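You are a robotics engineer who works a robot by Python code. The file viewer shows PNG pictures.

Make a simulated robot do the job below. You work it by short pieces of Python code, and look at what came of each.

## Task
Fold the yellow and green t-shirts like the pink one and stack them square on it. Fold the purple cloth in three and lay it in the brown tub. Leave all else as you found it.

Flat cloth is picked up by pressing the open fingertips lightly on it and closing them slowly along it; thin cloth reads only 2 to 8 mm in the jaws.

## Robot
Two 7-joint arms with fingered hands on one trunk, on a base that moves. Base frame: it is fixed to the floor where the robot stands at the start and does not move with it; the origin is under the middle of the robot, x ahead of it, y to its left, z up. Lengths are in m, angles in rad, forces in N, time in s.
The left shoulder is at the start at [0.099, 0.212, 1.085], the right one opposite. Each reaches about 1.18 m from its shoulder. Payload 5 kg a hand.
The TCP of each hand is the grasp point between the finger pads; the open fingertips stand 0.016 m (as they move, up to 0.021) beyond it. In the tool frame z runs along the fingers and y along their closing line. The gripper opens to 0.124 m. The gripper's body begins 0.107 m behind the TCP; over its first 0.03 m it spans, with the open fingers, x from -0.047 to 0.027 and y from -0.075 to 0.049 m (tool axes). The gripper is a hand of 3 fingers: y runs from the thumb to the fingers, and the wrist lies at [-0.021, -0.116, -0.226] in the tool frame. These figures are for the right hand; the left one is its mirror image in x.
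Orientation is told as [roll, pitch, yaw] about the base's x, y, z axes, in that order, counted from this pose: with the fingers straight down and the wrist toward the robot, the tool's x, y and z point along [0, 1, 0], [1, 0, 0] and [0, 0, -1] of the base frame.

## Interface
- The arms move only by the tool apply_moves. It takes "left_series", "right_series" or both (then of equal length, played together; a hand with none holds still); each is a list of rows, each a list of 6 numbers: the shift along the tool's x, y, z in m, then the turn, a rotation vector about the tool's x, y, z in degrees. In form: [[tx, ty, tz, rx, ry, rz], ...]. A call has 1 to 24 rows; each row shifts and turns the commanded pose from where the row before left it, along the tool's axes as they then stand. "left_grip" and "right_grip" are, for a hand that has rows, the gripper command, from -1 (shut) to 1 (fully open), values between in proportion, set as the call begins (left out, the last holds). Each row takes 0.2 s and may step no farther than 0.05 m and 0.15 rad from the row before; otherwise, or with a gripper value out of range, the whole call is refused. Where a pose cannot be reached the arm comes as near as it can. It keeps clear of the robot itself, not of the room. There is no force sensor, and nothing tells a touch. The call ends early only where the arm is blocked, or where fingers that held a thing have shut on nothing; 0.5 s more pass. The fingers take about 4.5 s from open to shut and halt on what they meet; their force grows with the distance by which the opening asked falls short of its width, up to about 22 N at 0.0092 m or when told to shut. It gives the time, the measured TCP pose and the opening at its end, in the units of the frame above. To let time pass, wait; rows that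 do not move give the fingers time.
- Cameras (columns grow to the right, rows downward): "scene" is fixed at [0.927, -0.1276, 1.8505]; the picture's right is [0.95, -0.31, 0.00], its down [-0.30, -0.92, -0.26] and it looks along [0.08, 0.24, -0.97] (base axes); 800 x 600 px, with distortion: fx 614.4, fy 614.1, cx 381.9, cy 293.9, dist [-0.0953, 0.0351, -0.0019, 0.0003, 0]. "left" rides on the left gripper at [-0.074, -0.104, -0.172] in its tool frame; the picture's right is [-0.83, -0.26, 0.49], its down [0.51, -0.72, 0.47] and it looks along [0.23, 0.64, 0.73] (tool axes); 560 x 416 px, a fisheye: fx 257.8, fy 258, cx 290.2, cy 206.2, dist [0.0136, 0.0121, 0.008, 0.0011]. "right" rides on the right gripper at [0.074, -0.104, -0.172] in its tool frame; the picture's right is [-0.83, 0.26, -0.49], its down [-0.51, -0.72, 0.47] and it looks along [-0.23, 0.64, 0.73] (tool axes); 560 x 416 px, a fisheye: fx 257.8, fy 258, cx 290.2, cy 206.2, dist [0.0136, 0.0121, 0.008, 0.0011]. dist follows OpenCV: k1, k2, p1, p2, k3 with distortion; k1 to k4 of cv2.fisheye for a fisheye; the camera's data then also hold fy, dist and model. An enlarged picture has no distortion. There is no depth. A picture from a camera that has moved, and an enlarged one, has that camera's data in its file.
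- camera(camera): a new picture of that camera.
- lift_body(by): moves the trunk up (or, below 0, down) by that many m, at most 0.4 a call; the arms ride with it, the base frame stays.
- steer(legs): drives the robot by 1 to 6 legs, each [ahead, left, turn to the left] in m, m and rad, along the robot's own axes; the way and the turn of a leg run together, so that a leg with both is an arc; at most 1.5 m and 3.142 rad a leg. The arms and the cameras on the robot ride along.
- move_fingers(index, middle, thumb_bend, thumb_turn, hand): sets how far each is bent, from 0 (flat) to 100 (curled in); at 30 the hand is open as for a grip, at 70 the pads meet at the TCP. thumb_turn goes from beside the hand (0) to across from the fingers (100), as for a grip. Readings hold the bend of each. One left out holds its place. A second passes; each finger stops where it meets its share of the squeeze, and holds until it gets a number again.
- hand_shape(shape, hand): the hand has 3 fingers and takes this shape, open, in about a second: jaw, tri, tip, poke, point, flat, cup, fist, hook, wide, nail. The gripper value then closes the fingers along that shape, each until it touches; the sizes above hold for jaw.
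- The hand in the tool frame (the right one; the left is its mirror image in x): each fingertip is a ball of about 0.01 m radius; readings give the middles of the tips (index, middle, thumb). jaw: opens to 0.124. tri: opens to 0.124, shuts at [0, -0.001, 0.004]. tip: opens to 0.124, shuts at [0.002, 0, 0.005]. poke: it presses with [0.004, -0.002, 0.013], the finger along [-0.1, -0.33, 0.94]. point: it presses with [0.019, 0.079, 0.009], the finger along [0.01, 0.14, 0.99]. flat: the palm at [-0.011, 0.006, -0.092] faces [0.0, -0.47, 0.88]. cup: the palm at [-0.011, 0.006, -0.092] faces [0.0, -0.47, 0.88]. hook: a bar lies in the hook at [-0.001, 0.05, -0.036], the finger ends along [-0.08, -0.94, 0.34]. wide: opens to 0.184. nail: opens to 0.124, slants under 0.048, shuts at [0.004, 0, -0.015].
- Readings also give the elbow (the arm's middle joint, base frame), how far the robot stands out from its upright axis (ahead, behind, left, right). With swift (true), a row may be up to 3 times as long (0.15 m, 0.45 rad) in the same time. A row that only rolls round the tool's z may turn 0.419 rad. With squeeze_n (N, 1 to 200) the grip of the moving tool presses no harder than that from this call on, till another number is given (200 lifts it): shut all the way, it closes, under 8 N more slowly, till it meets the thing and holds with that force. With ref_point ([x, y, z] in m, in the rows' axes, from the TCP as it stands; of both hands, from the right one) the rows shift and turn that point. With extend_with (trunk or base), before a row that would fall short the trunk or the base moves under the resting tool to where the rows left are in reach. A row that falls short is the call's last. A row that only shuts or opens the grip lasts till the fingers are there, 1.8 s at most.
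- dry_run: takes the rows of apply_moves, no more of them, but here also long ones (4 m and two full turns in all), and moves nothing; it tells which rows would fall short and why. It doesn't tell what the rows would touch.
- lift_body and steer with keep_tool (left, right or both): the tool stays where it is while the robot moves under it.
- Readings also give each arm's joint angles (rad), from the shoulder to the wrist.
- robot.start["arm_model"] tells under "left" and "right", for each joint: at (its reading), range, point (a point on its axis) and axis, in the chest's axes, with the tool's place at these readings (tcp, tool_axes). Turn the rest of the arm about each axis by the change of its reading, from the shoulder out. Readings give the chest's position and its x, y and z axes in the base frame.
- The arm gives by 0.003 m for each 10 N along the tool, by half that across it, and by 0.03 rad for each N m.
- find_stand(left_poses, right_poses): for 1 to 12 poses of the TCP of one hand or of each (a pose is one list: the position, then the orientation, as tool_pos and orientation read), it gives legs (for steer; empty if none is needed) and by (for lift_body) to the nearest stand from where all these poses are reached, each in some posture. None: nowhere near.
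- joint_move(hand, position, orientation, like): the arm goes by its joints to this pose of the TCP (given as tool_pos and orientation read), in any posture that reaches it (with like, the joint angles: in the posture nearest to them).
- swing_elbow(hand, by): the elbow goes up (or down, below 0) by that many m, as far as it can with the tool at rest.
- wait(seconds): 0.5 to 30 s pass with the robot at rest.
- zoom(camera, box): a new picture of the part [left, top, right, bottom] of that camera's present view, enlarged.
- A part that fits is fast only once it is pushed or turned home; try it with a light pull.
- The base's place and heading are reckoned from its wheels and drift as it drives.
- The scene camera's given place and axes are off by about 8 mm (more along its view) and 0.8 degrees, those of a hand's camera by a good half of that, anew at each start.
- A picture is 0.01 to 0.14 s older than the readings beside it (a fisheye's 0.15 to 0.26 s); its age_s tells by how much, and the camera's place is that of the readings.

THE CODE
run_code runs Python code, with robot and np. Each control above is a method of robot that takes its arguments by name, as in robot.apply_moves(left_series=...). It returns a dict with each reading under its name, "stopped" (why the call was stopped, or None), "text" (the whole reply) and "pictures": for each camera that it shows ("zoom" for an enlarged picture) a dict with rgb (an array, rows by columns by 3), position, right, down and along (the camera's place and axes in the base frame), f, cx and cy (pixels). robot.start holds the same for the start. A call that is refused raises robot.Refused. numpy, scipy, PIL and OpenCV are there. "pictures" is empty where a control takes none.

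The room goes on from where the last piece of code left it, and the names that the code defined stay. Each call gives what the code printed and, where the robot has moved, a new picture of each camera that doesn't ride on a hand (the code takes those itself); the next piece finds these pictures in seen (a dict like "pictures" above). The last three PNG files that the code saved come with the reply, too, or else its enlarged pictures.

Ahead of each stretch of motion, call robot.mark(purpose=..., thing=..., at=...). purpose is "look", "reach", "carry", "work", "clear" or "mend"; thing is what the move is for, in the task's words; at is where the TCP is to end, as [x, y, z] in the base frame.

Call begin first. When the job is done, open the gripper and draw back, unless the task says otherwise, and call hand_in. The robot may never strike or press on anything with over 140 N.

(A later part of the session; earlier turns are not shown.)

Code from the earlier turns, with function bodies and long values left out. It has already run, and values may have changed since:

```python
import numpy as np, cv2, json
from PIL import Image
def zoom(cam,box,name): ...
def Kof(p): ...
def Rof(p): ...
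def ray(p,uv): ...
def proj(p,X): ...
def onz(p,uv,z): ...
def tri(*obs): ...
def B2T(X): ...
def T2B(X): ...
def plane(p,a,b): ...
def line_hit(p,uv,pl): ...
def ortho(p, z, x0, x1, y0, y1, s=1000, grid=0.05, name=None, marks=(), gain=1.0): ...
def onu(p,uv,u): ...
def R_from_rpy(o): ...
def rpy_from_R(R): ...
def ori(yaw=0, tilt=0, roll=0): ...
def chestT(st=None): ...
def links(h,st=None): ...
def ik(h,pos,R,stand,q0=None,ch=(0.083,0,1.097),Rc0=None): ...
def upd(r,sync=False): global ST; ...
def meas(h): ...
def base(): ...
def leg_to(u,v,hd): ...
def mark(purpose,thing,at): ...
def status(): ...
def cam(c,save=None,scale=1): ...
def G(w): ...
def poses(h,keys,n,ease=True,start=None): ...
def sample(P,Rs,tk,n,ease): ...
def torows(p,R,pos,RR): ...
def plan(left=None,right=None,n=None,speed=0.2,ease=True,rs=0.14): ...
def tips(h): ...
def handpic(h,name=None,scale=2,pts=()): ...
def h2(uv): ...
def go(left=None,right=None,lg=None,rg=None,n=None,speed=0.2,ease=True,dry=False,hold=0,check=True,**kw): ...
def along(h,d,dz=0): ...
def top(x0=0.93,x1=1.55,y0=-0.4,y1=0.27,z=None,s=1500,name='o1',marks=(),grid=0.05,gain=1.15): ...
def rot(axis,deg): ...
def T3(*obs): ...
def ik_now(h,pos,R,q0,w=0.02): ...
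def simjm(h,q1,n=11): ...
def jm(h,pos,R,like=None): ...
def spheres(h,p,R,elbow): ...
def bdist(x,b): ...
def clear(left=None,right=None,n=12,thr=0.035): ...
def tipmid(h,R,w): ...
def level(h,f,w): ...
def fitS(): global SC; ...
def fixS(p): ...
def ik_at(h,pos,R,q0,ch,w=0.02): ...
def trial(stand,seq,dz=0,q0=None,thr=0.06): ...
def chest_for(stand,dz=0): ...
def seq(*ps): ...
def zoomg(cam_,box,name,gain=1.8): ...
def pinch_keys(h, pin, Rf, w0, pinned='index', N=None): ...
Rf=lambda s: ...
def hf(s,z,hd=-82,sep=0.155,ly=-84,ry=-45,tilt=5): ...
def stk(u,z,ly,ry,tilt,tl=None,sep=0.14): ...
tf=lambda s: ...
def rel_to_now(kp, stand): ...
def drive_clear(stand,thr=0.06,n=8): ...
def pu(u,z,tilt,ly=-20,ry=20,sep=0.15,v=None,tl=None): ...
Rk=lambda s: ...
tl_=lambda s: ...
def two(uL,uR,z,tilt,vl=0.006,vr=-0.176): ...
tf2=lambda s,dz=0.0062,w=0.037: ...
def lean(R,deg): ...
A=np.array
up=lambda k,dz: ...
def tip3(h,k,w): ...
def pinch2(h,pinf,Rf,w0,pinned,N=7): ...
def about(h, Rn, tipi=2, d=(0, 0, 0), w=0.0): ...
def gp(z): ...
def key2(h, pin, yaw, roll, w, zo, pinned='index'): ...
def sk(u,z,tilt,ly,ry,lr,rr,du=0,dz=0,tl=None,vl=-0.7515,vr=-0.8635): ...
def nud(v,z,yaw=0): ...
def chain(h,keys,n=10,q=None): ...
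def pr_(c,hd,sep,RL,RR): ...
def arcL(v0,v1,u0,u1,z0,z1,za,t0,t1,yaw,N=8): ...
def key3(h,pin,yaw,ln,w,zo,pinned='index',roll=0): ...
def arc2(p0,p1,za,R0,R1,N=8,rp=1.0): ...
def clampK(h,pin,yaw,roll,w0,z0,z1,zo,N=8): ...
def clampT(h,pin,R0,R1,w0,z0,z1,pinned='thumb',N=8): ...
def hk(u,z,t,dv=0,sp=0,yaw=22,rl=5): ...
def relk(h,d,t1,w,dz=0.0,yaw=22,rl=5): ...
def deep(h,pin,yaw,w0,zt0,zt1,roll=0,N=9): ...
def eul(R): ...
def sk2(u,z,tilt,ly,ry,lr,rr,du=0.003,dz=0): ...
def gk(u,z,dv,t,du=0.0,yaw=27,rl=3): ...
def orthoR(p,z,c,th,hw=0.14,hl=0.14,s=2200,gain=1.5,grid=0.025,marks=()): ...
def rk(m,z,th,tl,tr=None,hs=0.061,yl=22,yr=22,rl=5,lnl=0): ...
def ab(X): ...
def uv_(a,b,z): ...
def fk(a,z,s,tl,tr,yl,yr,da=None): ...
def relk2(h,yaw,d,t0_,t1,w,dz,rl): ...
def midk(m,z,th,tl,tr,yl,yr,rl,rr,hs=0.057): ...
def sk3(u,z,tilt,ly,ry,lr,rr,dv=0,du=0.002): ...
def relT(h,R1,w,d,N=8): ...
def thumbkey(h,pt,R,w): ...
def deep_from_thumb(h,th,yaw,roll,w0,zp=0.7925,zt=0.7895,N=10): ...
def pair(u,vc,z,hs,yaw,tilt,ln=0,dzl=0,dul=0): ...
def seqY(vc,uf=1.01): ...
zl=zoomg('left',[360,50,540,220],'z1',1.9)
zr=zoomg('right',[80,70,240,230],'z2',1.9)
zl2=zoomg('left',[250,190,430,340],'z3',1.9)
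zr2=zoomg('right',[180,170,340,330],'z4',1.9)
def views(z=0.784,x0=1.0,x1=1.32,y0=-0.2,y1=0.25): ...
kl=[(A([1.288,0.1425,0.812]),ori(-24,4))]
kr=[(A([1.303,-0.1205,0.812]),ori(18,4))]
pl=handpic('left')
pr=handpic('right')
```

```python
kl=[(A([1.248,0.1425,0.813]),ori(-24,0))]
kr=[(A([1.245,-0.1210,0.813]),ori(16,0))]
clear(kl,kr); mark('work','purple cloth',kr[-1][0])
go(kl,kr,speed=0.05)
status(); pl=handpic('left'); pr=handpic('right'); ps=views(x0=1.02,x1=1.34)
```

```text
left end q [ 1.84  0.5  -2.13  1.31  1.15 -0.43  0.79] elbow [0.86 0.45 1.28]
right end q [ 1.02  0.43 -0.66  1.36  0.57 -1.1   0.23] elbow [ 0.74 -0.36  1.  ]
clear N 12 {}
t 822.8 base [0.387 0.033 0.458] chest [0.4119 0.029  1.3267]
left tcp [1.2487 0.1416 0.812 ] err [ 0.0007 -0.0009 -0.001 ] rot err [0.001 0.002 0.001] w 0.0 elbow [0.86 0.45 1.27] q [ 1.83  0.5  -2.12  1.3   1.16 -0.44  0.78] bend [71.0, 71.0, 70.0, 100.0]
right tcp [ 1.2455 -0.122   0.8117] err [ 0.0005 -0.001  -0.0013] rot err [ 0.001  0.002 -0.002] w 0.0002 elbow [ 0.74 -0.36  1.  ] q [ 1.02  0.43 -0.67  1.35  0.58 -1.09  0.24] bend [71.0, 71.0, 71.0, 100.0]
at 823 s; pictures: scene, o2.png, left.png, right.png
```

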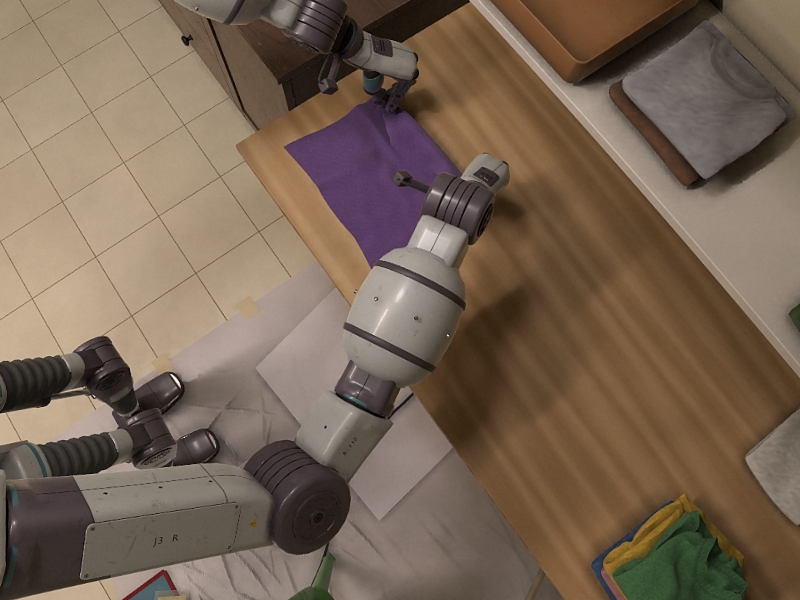

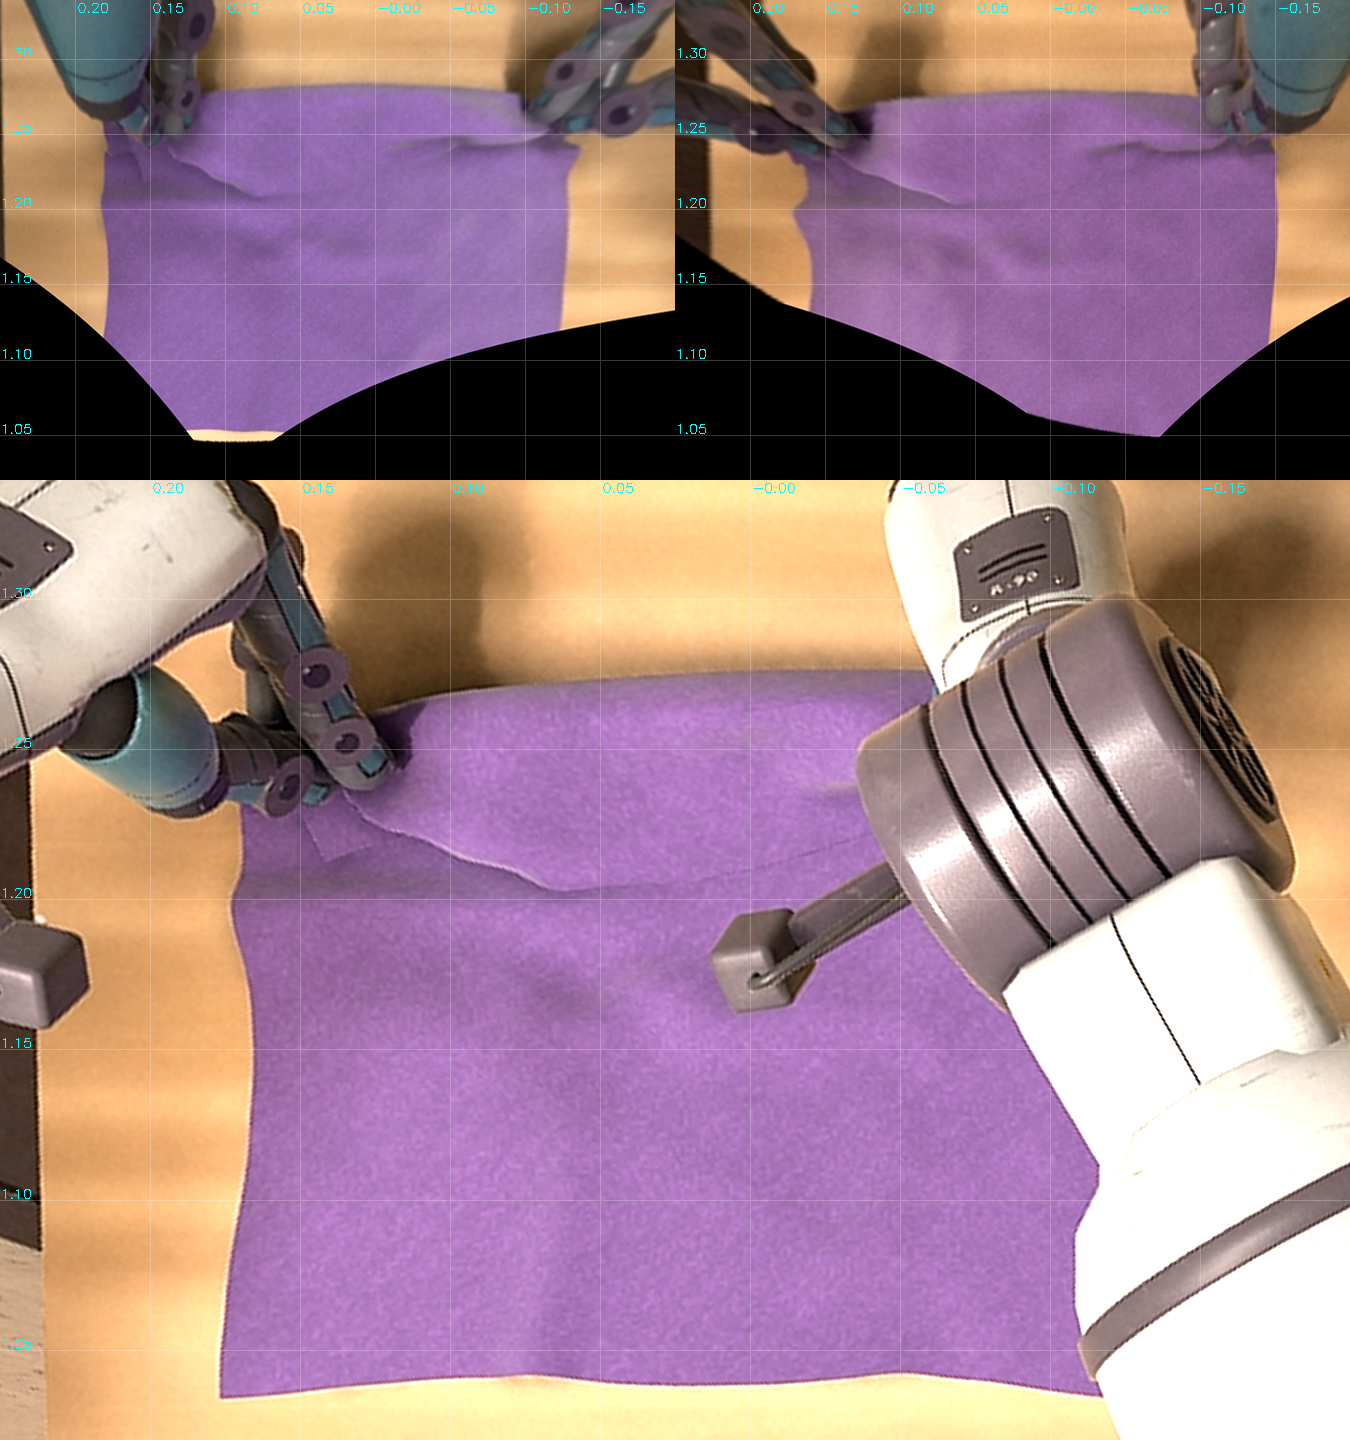

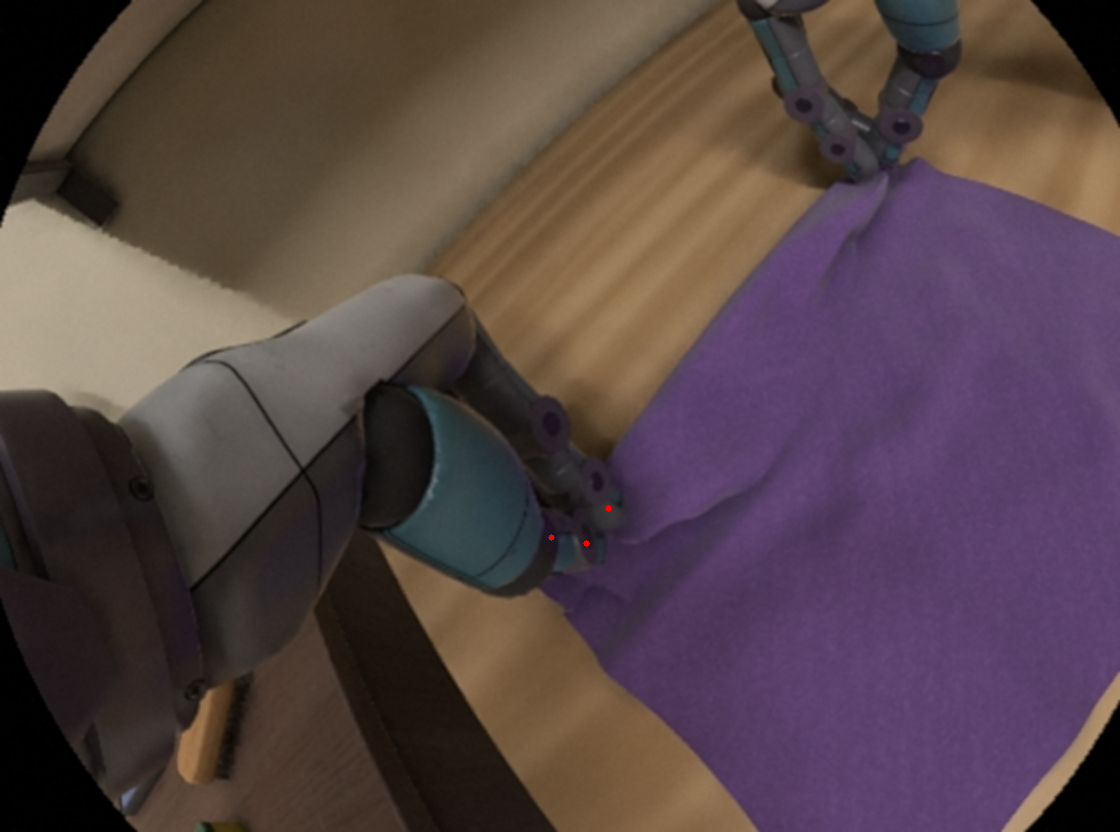

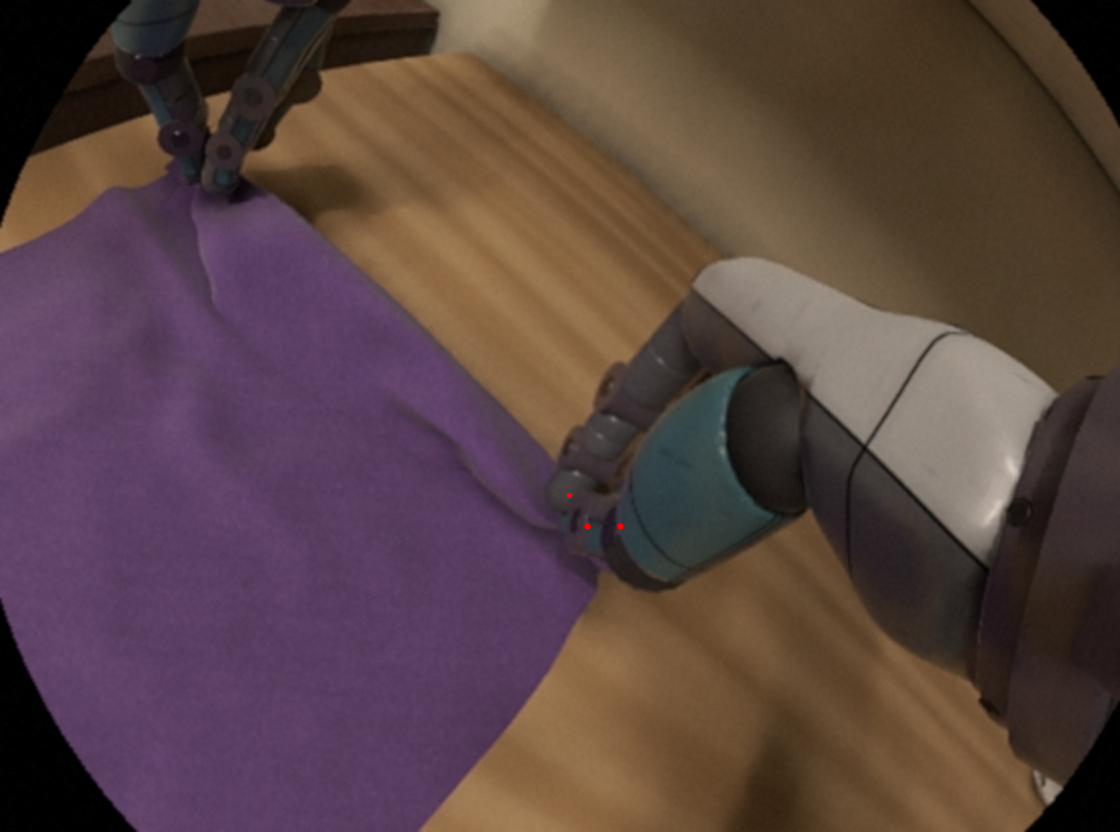

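```python
def quad(b1=[380,50,520,170],b2=[20,60,180,200],b3=[250,210,400,340],b4=[200,190,340,330]):
    global zl,zr,zl2,zr2
    zl=zoomg('left',b1,'z1',1.9); zr=zoomg('right',b2,'z2',1.9)
    zl2=zoomg('left',b3,'z3',1.9); zr2=zoomg('right',b4,'z4',1.9)
    ims=[np.array(Image.open(n+'.png').resize((700,700))) for n in('z1','z2','z3','z4')]
    Image.fromarray(np.vstack([np.hstack(ims[:2]),np.hstack(ims[2:])])).save('z5.png')
    import os
    for n in('z1','z2','z3','z4'): os.remove(n+'.png')
quad()
```

```text
at 823 s; pictures: z5.png
```

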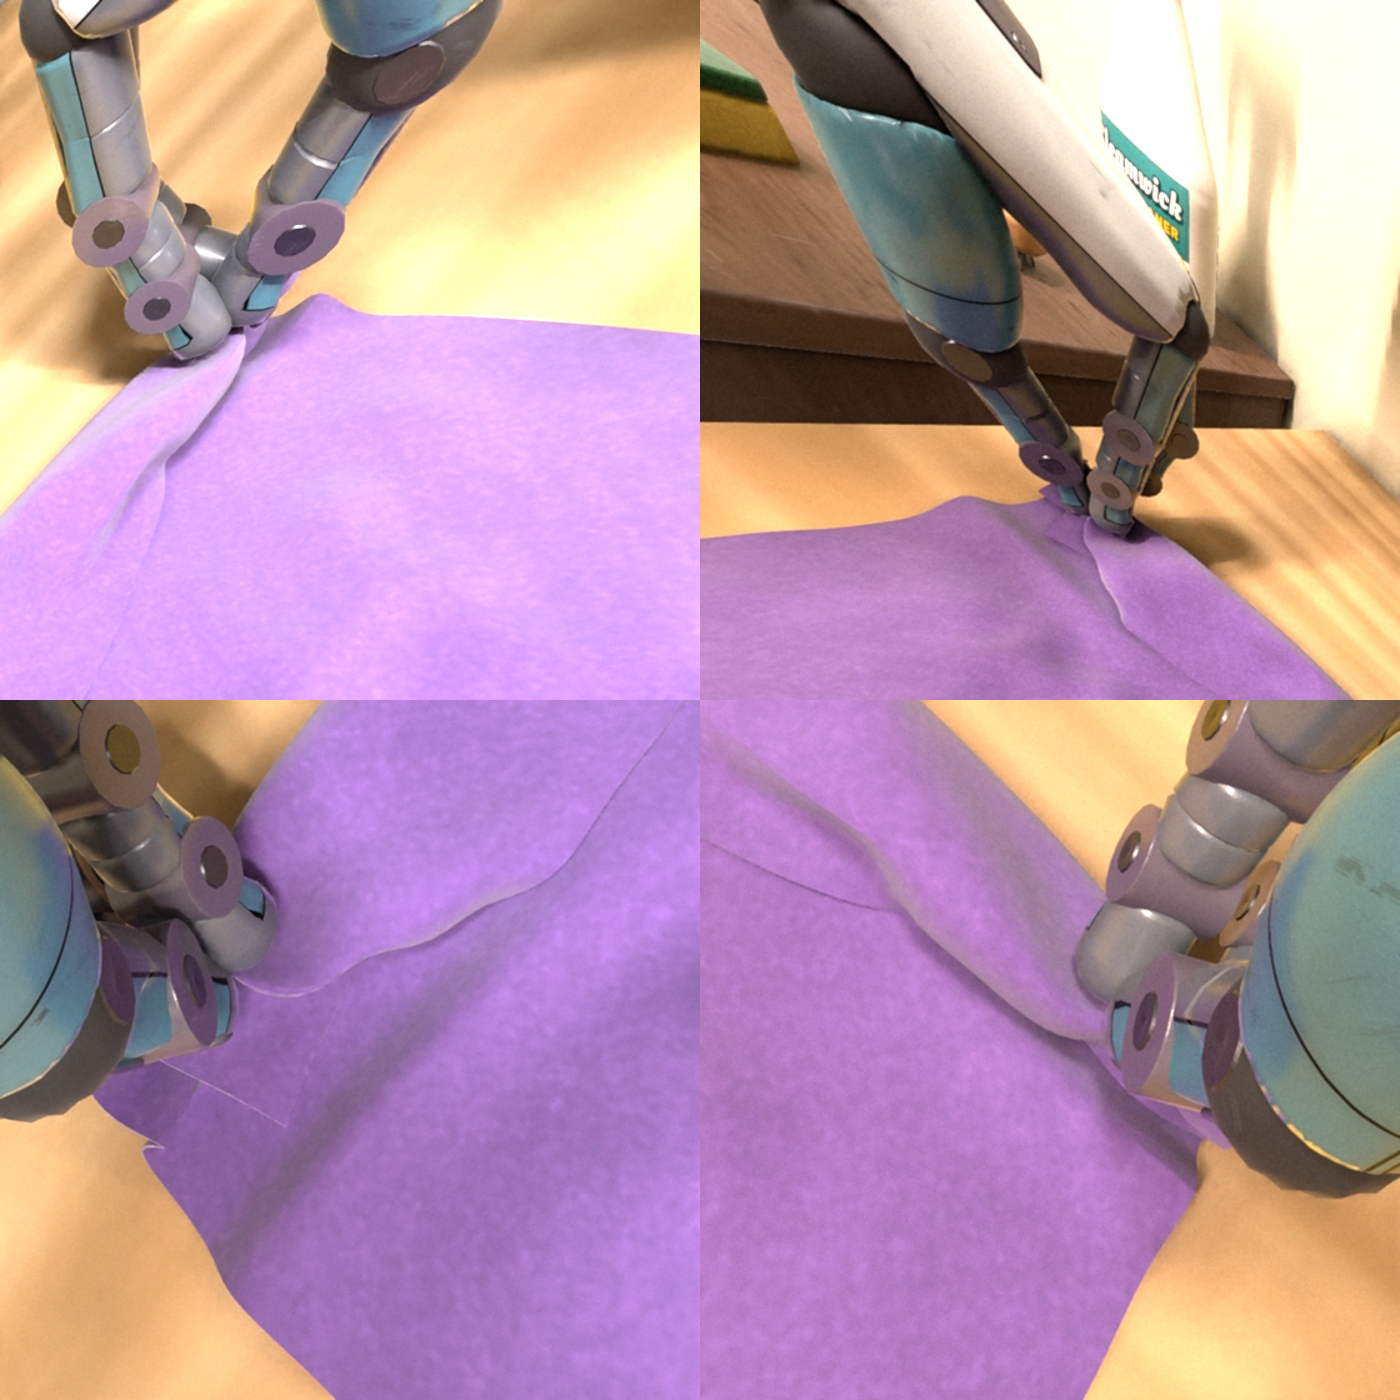

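```python
kl=[(A([1.243,0.143,0.826]),ori(-24,-3)),(A([1.214,0.143,0.828]),ori(-24,-5))]
kr=[(A([1.240,-0.1215,0.832]),ori(16,-3)),(A([1.200,-0.1215,0.834]),ori(14,-5))]
clear(kl,kr); mark('work','purple cloth',kr[-1][0])
go(kl,kr,speed=0.05)
status(); pl=handpic('left'); pr=handpic('right'); ps=views(x0=1.0,x1=1.32); quad([380,50,520,170],[40,60,200,200]); Image.open('o2.png').save('o2.png')
```

```text
left end q [ 1.89  0.52 -2.14  1.39  1.23 -0.53  0.75] elbow [0.86 0.46 1.3 ]
right end q [ 1.01  0.47 -0.67  1.49  0.58 -1.26  0.33] elbow [ 0.73 -0.38  1.  ]
clear N 12 {}
t 824.9 base [0.387 0.033 0.458] chest [0.4124 0.0295 1.3258]
left tcp [1.2143 0.1429 0.8277] err [ 0.0003 -0.0001 -0.0003] rot err [-0.003  0.003  0.003] w 0.0 elbow [0.86 0.45 1.3 ] q [ 1.89  0.52 -2.15  1.39  1.24 -0.52  0.75] bend [71.0, 71.0, 70.0, 100.0]
right tcp [ 1.2006 -0.1223  0.8338] err [ 0.0006 -0.0008 -0.0002] rot err [-0.003 -0.    -0.001] w 0.0002 elbow [ 0.73 -0.38  1.  ] q [ 1.01  0.47 -0.67  1.49  0.57 -1.26  0.32] bend [71.0, 71.0, 71.0, 100.0]
at 825 s; pictures: scene, right.png, z5.png, o2.png
```

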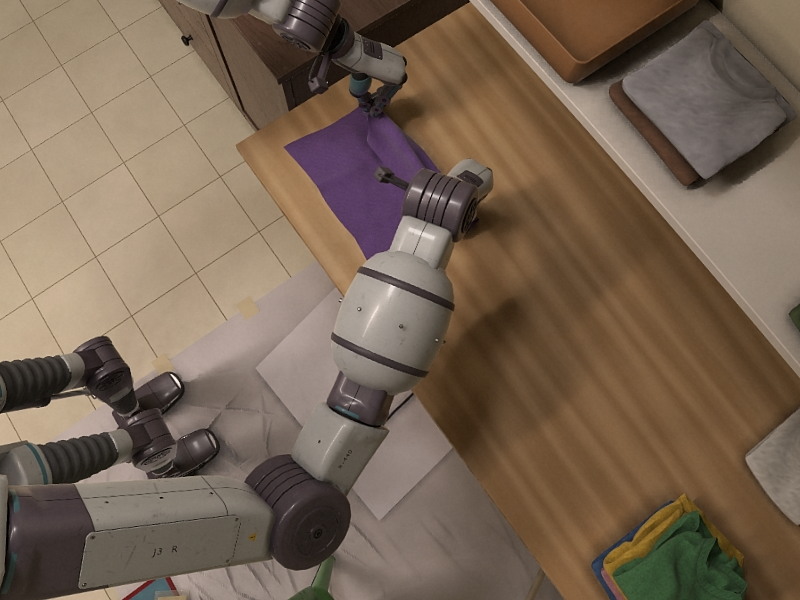

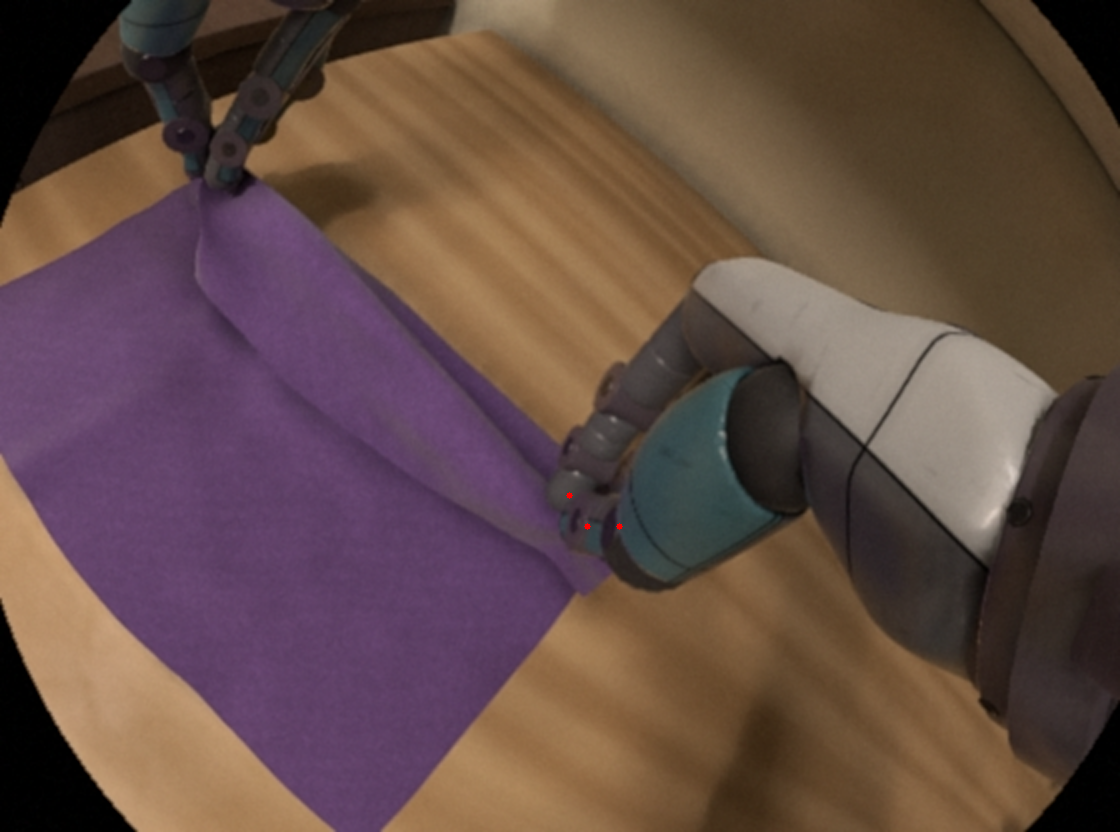

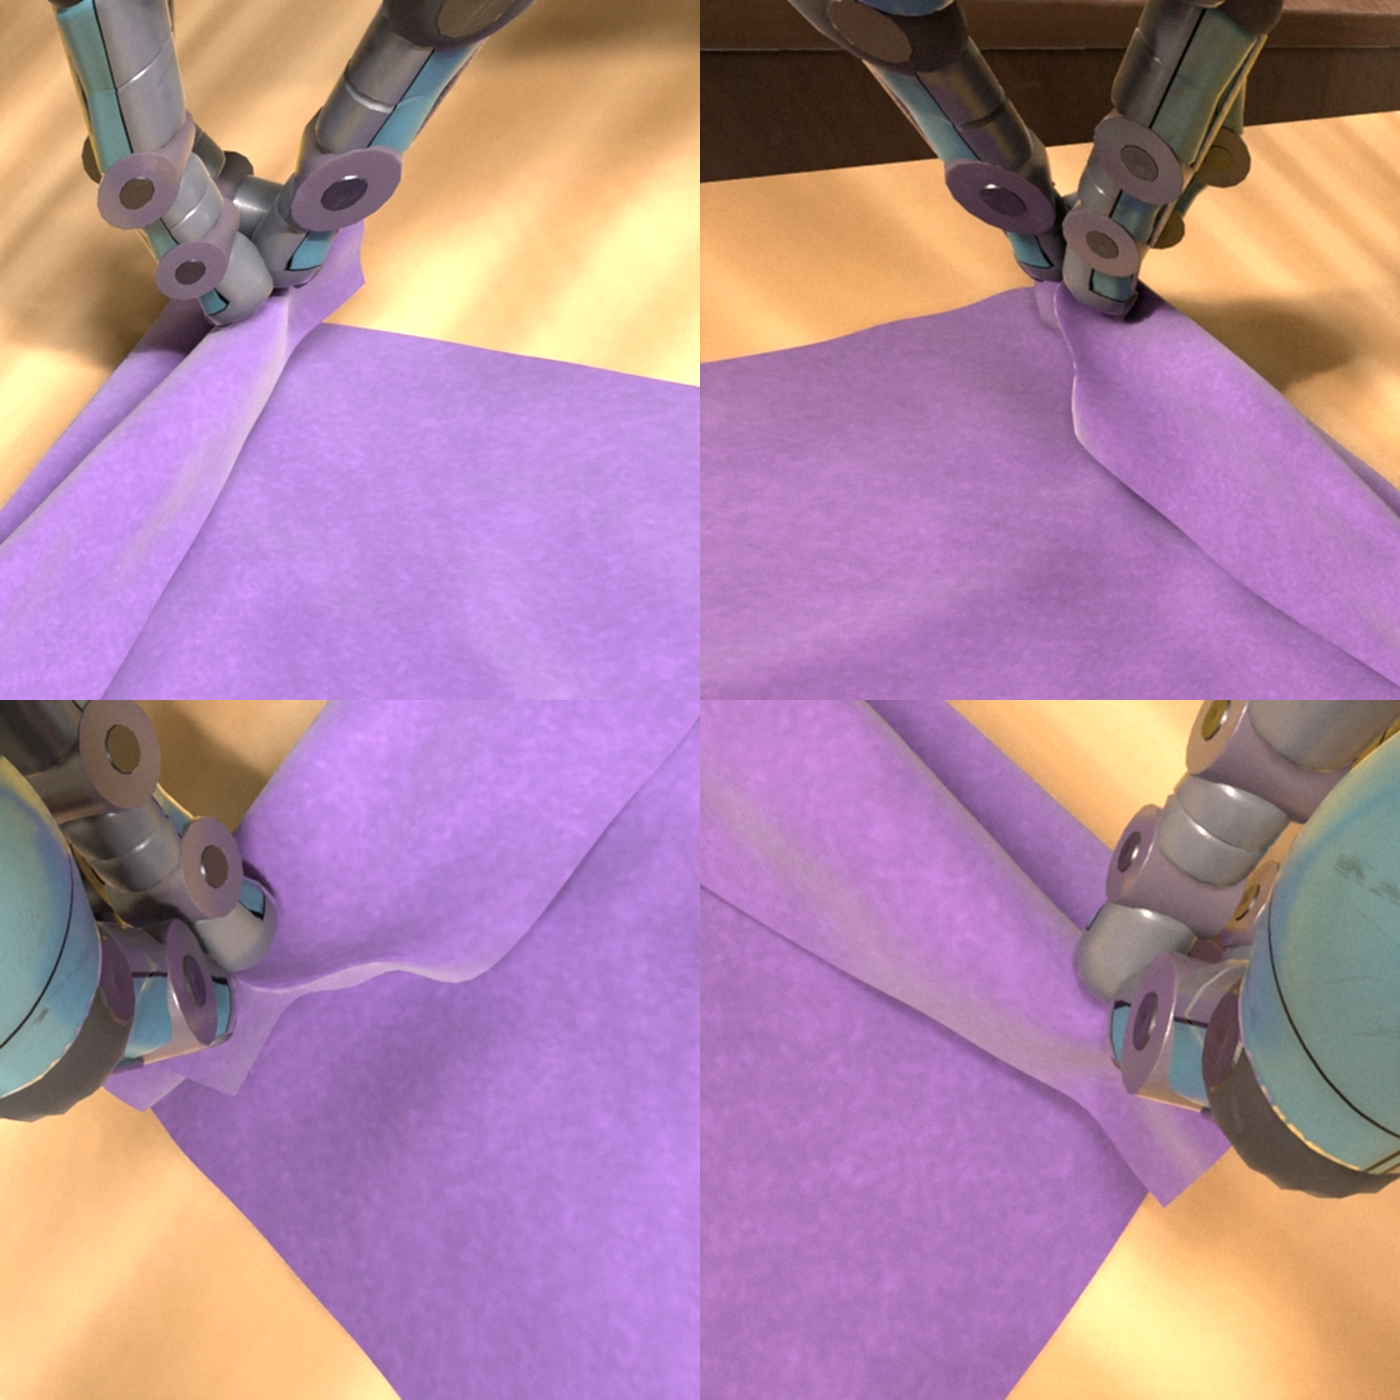

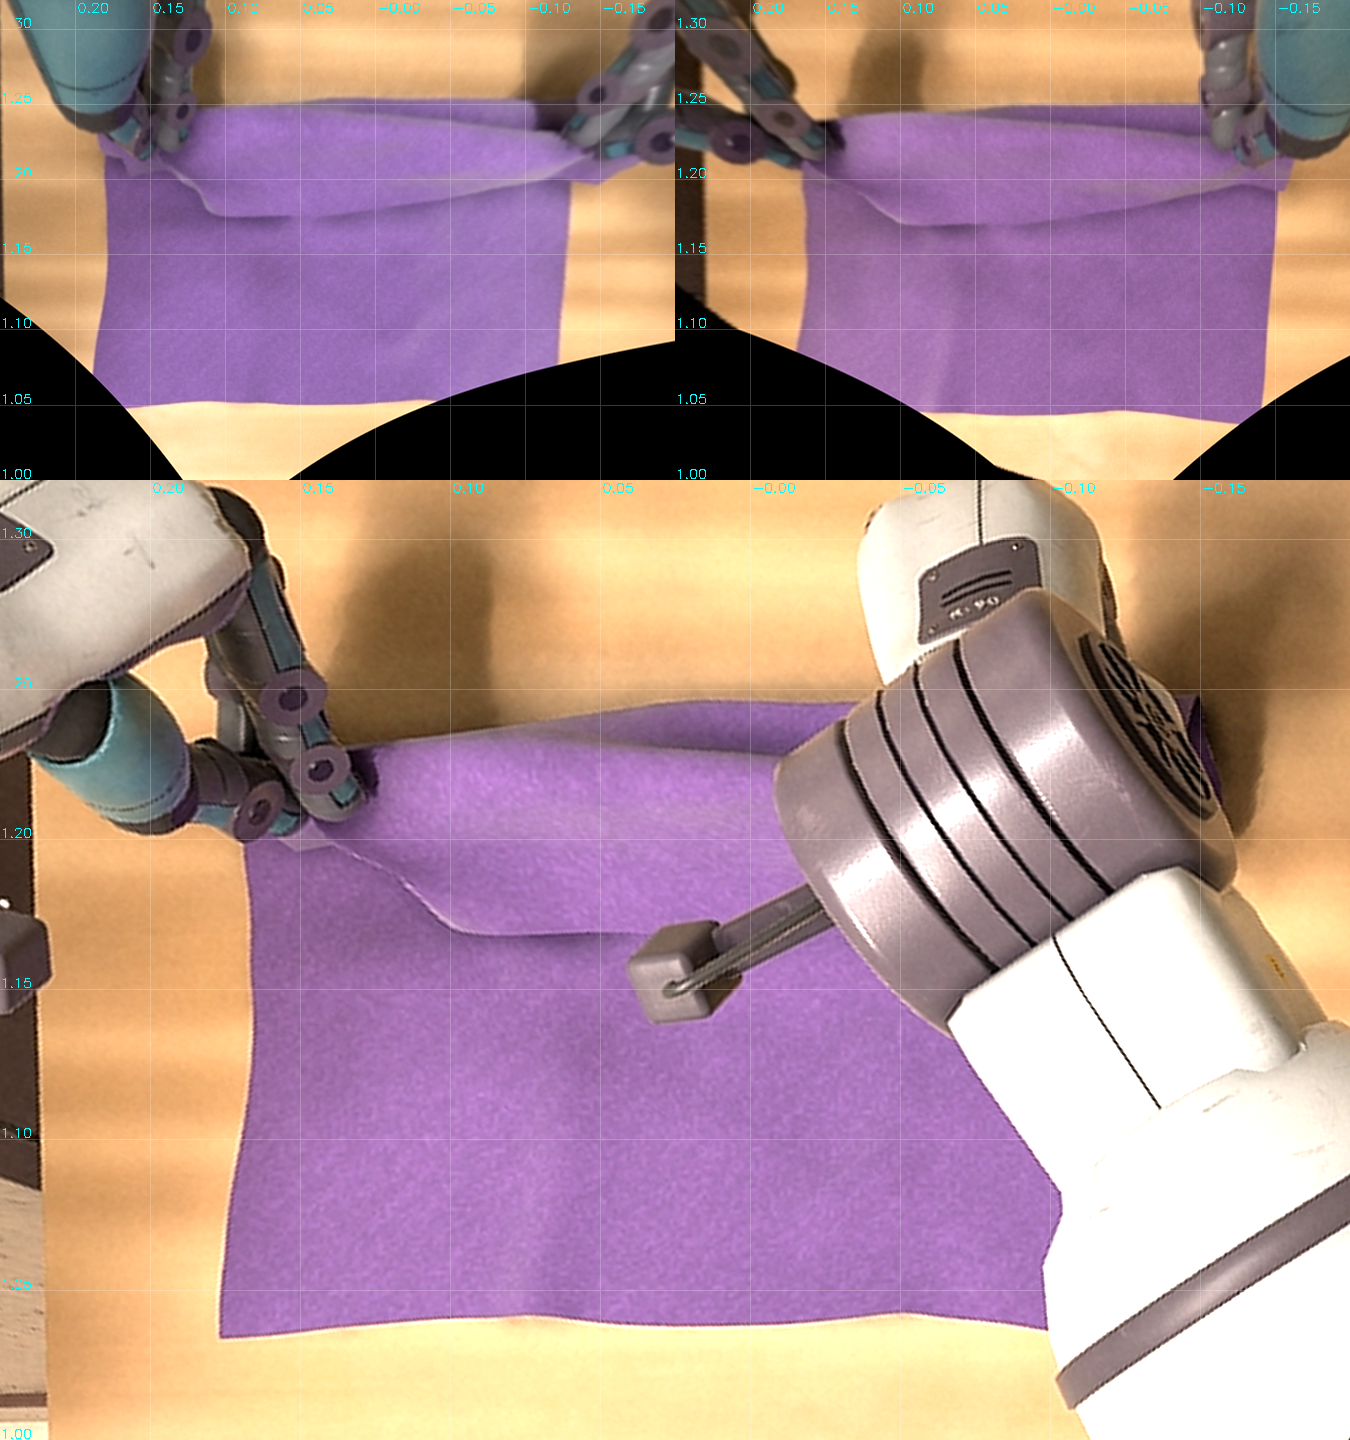

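```python
a=zoomg('scene',[340,80,440,170],'z1',2.2); b=zoomg('scene',[430,170,510,250],'z2',2.2); c_=zoomg('left',[170,150,340,330],'z3',2.0)
```

```text
at 825 s; pictures: z1.png, z2.png, z3.png
```

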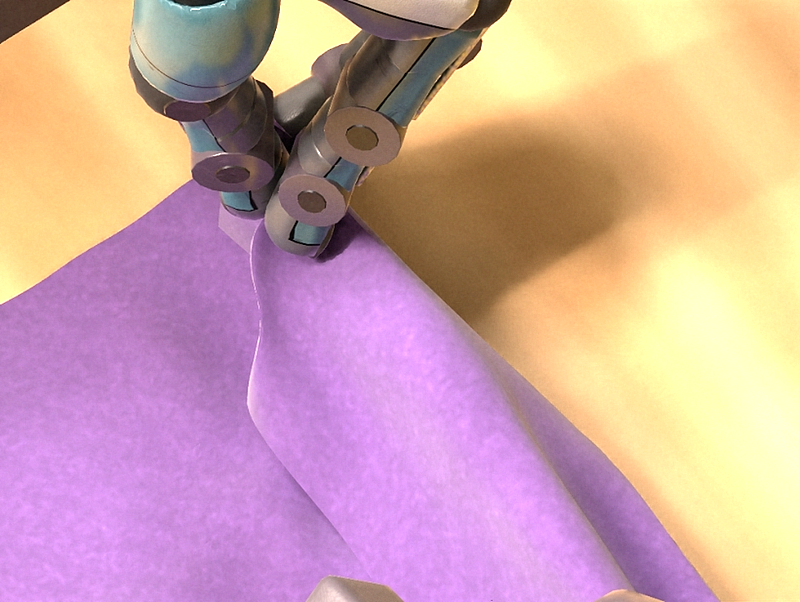

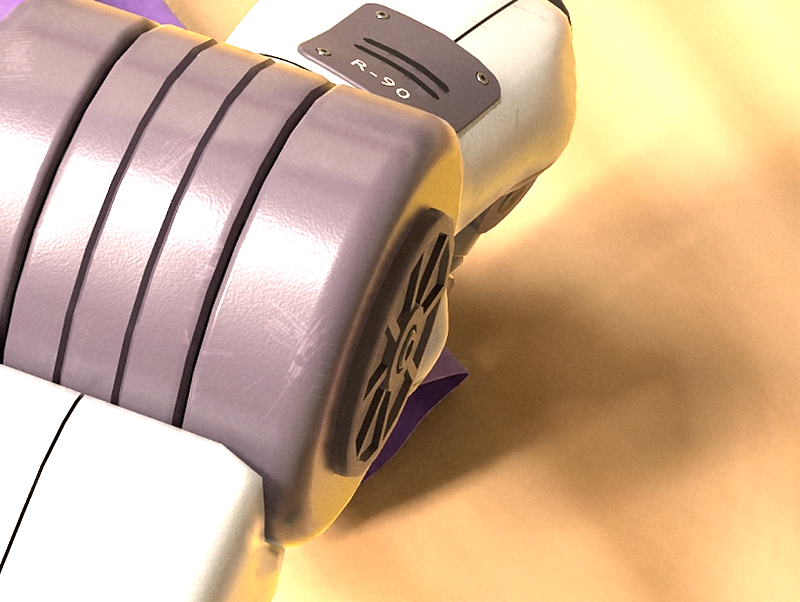

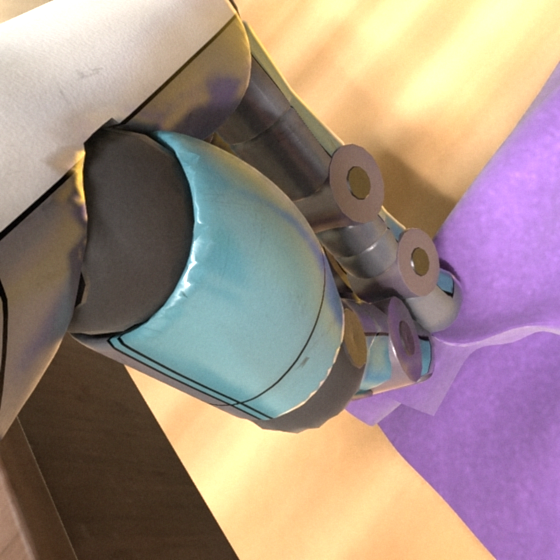

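```python
kl=[(A([1.186,0.143,0.827]),ori(-22,-5)),(A([1.182,0.143,0.814]),ori(-20,-3))]
kr=[(A([1.170,-0.1215,0.832]),ori(14,-5)),(A([1.168,-0.1215,0.815]),ori(14,-3))]
clear(kl,kr); mark('work','purple cloth',kr[-1][0])
go(kl,kr,speed=0.04)
status(); pl=handpic('left'); pr=handpic('right'); ps=views(x0=1.0,x1=1.32); quad([380,50,520,170],[40,60,200,200]); Image.open('o2.png').save('o2.png')
```

```text
left end q [ 1.85  0.58 -2.11  1.52  0.95 -0.58  1.04] elbow [0.85 0.48 1.28]
right end q [ 0.92  0.51 -0.66  1.59  0.54 -1.22  0.37] elbow [ 0.7  -0.39  0.98]
clear N 12 {}
t 827.2 base [0.387 0.033 0.458] chest [0.4118 0.0291 1.3266]
left tcp [1.1823 0.1426 0.8138] err [ 0.0003 -0.0004 -0.0002] rot err [ 0.004  0.    -0.001] w 0.0 elbow [0.85 0.48 1.29] q [ 1.86  0.57 -2.13  1.52  0.96 -0.58  1.05] bend [71.0, 71.0, 70.0, 100.0]
right tcp [ 1.1689 -0.1227  0.8147] err [ 0.0009 -0.0012 -0.0003] rot err [-0.001  0.004 -0.001] w 0.0002 elbow [ 0.7  -0.39  0.98] q [ 0.92  0.5  -0.66  1.58  0.54 -1.23  0.36] bend [71.0, 71.0, 71.0, 100.0]
at 827 s; pictures: scene, right.png, z5.png, o2.png
```

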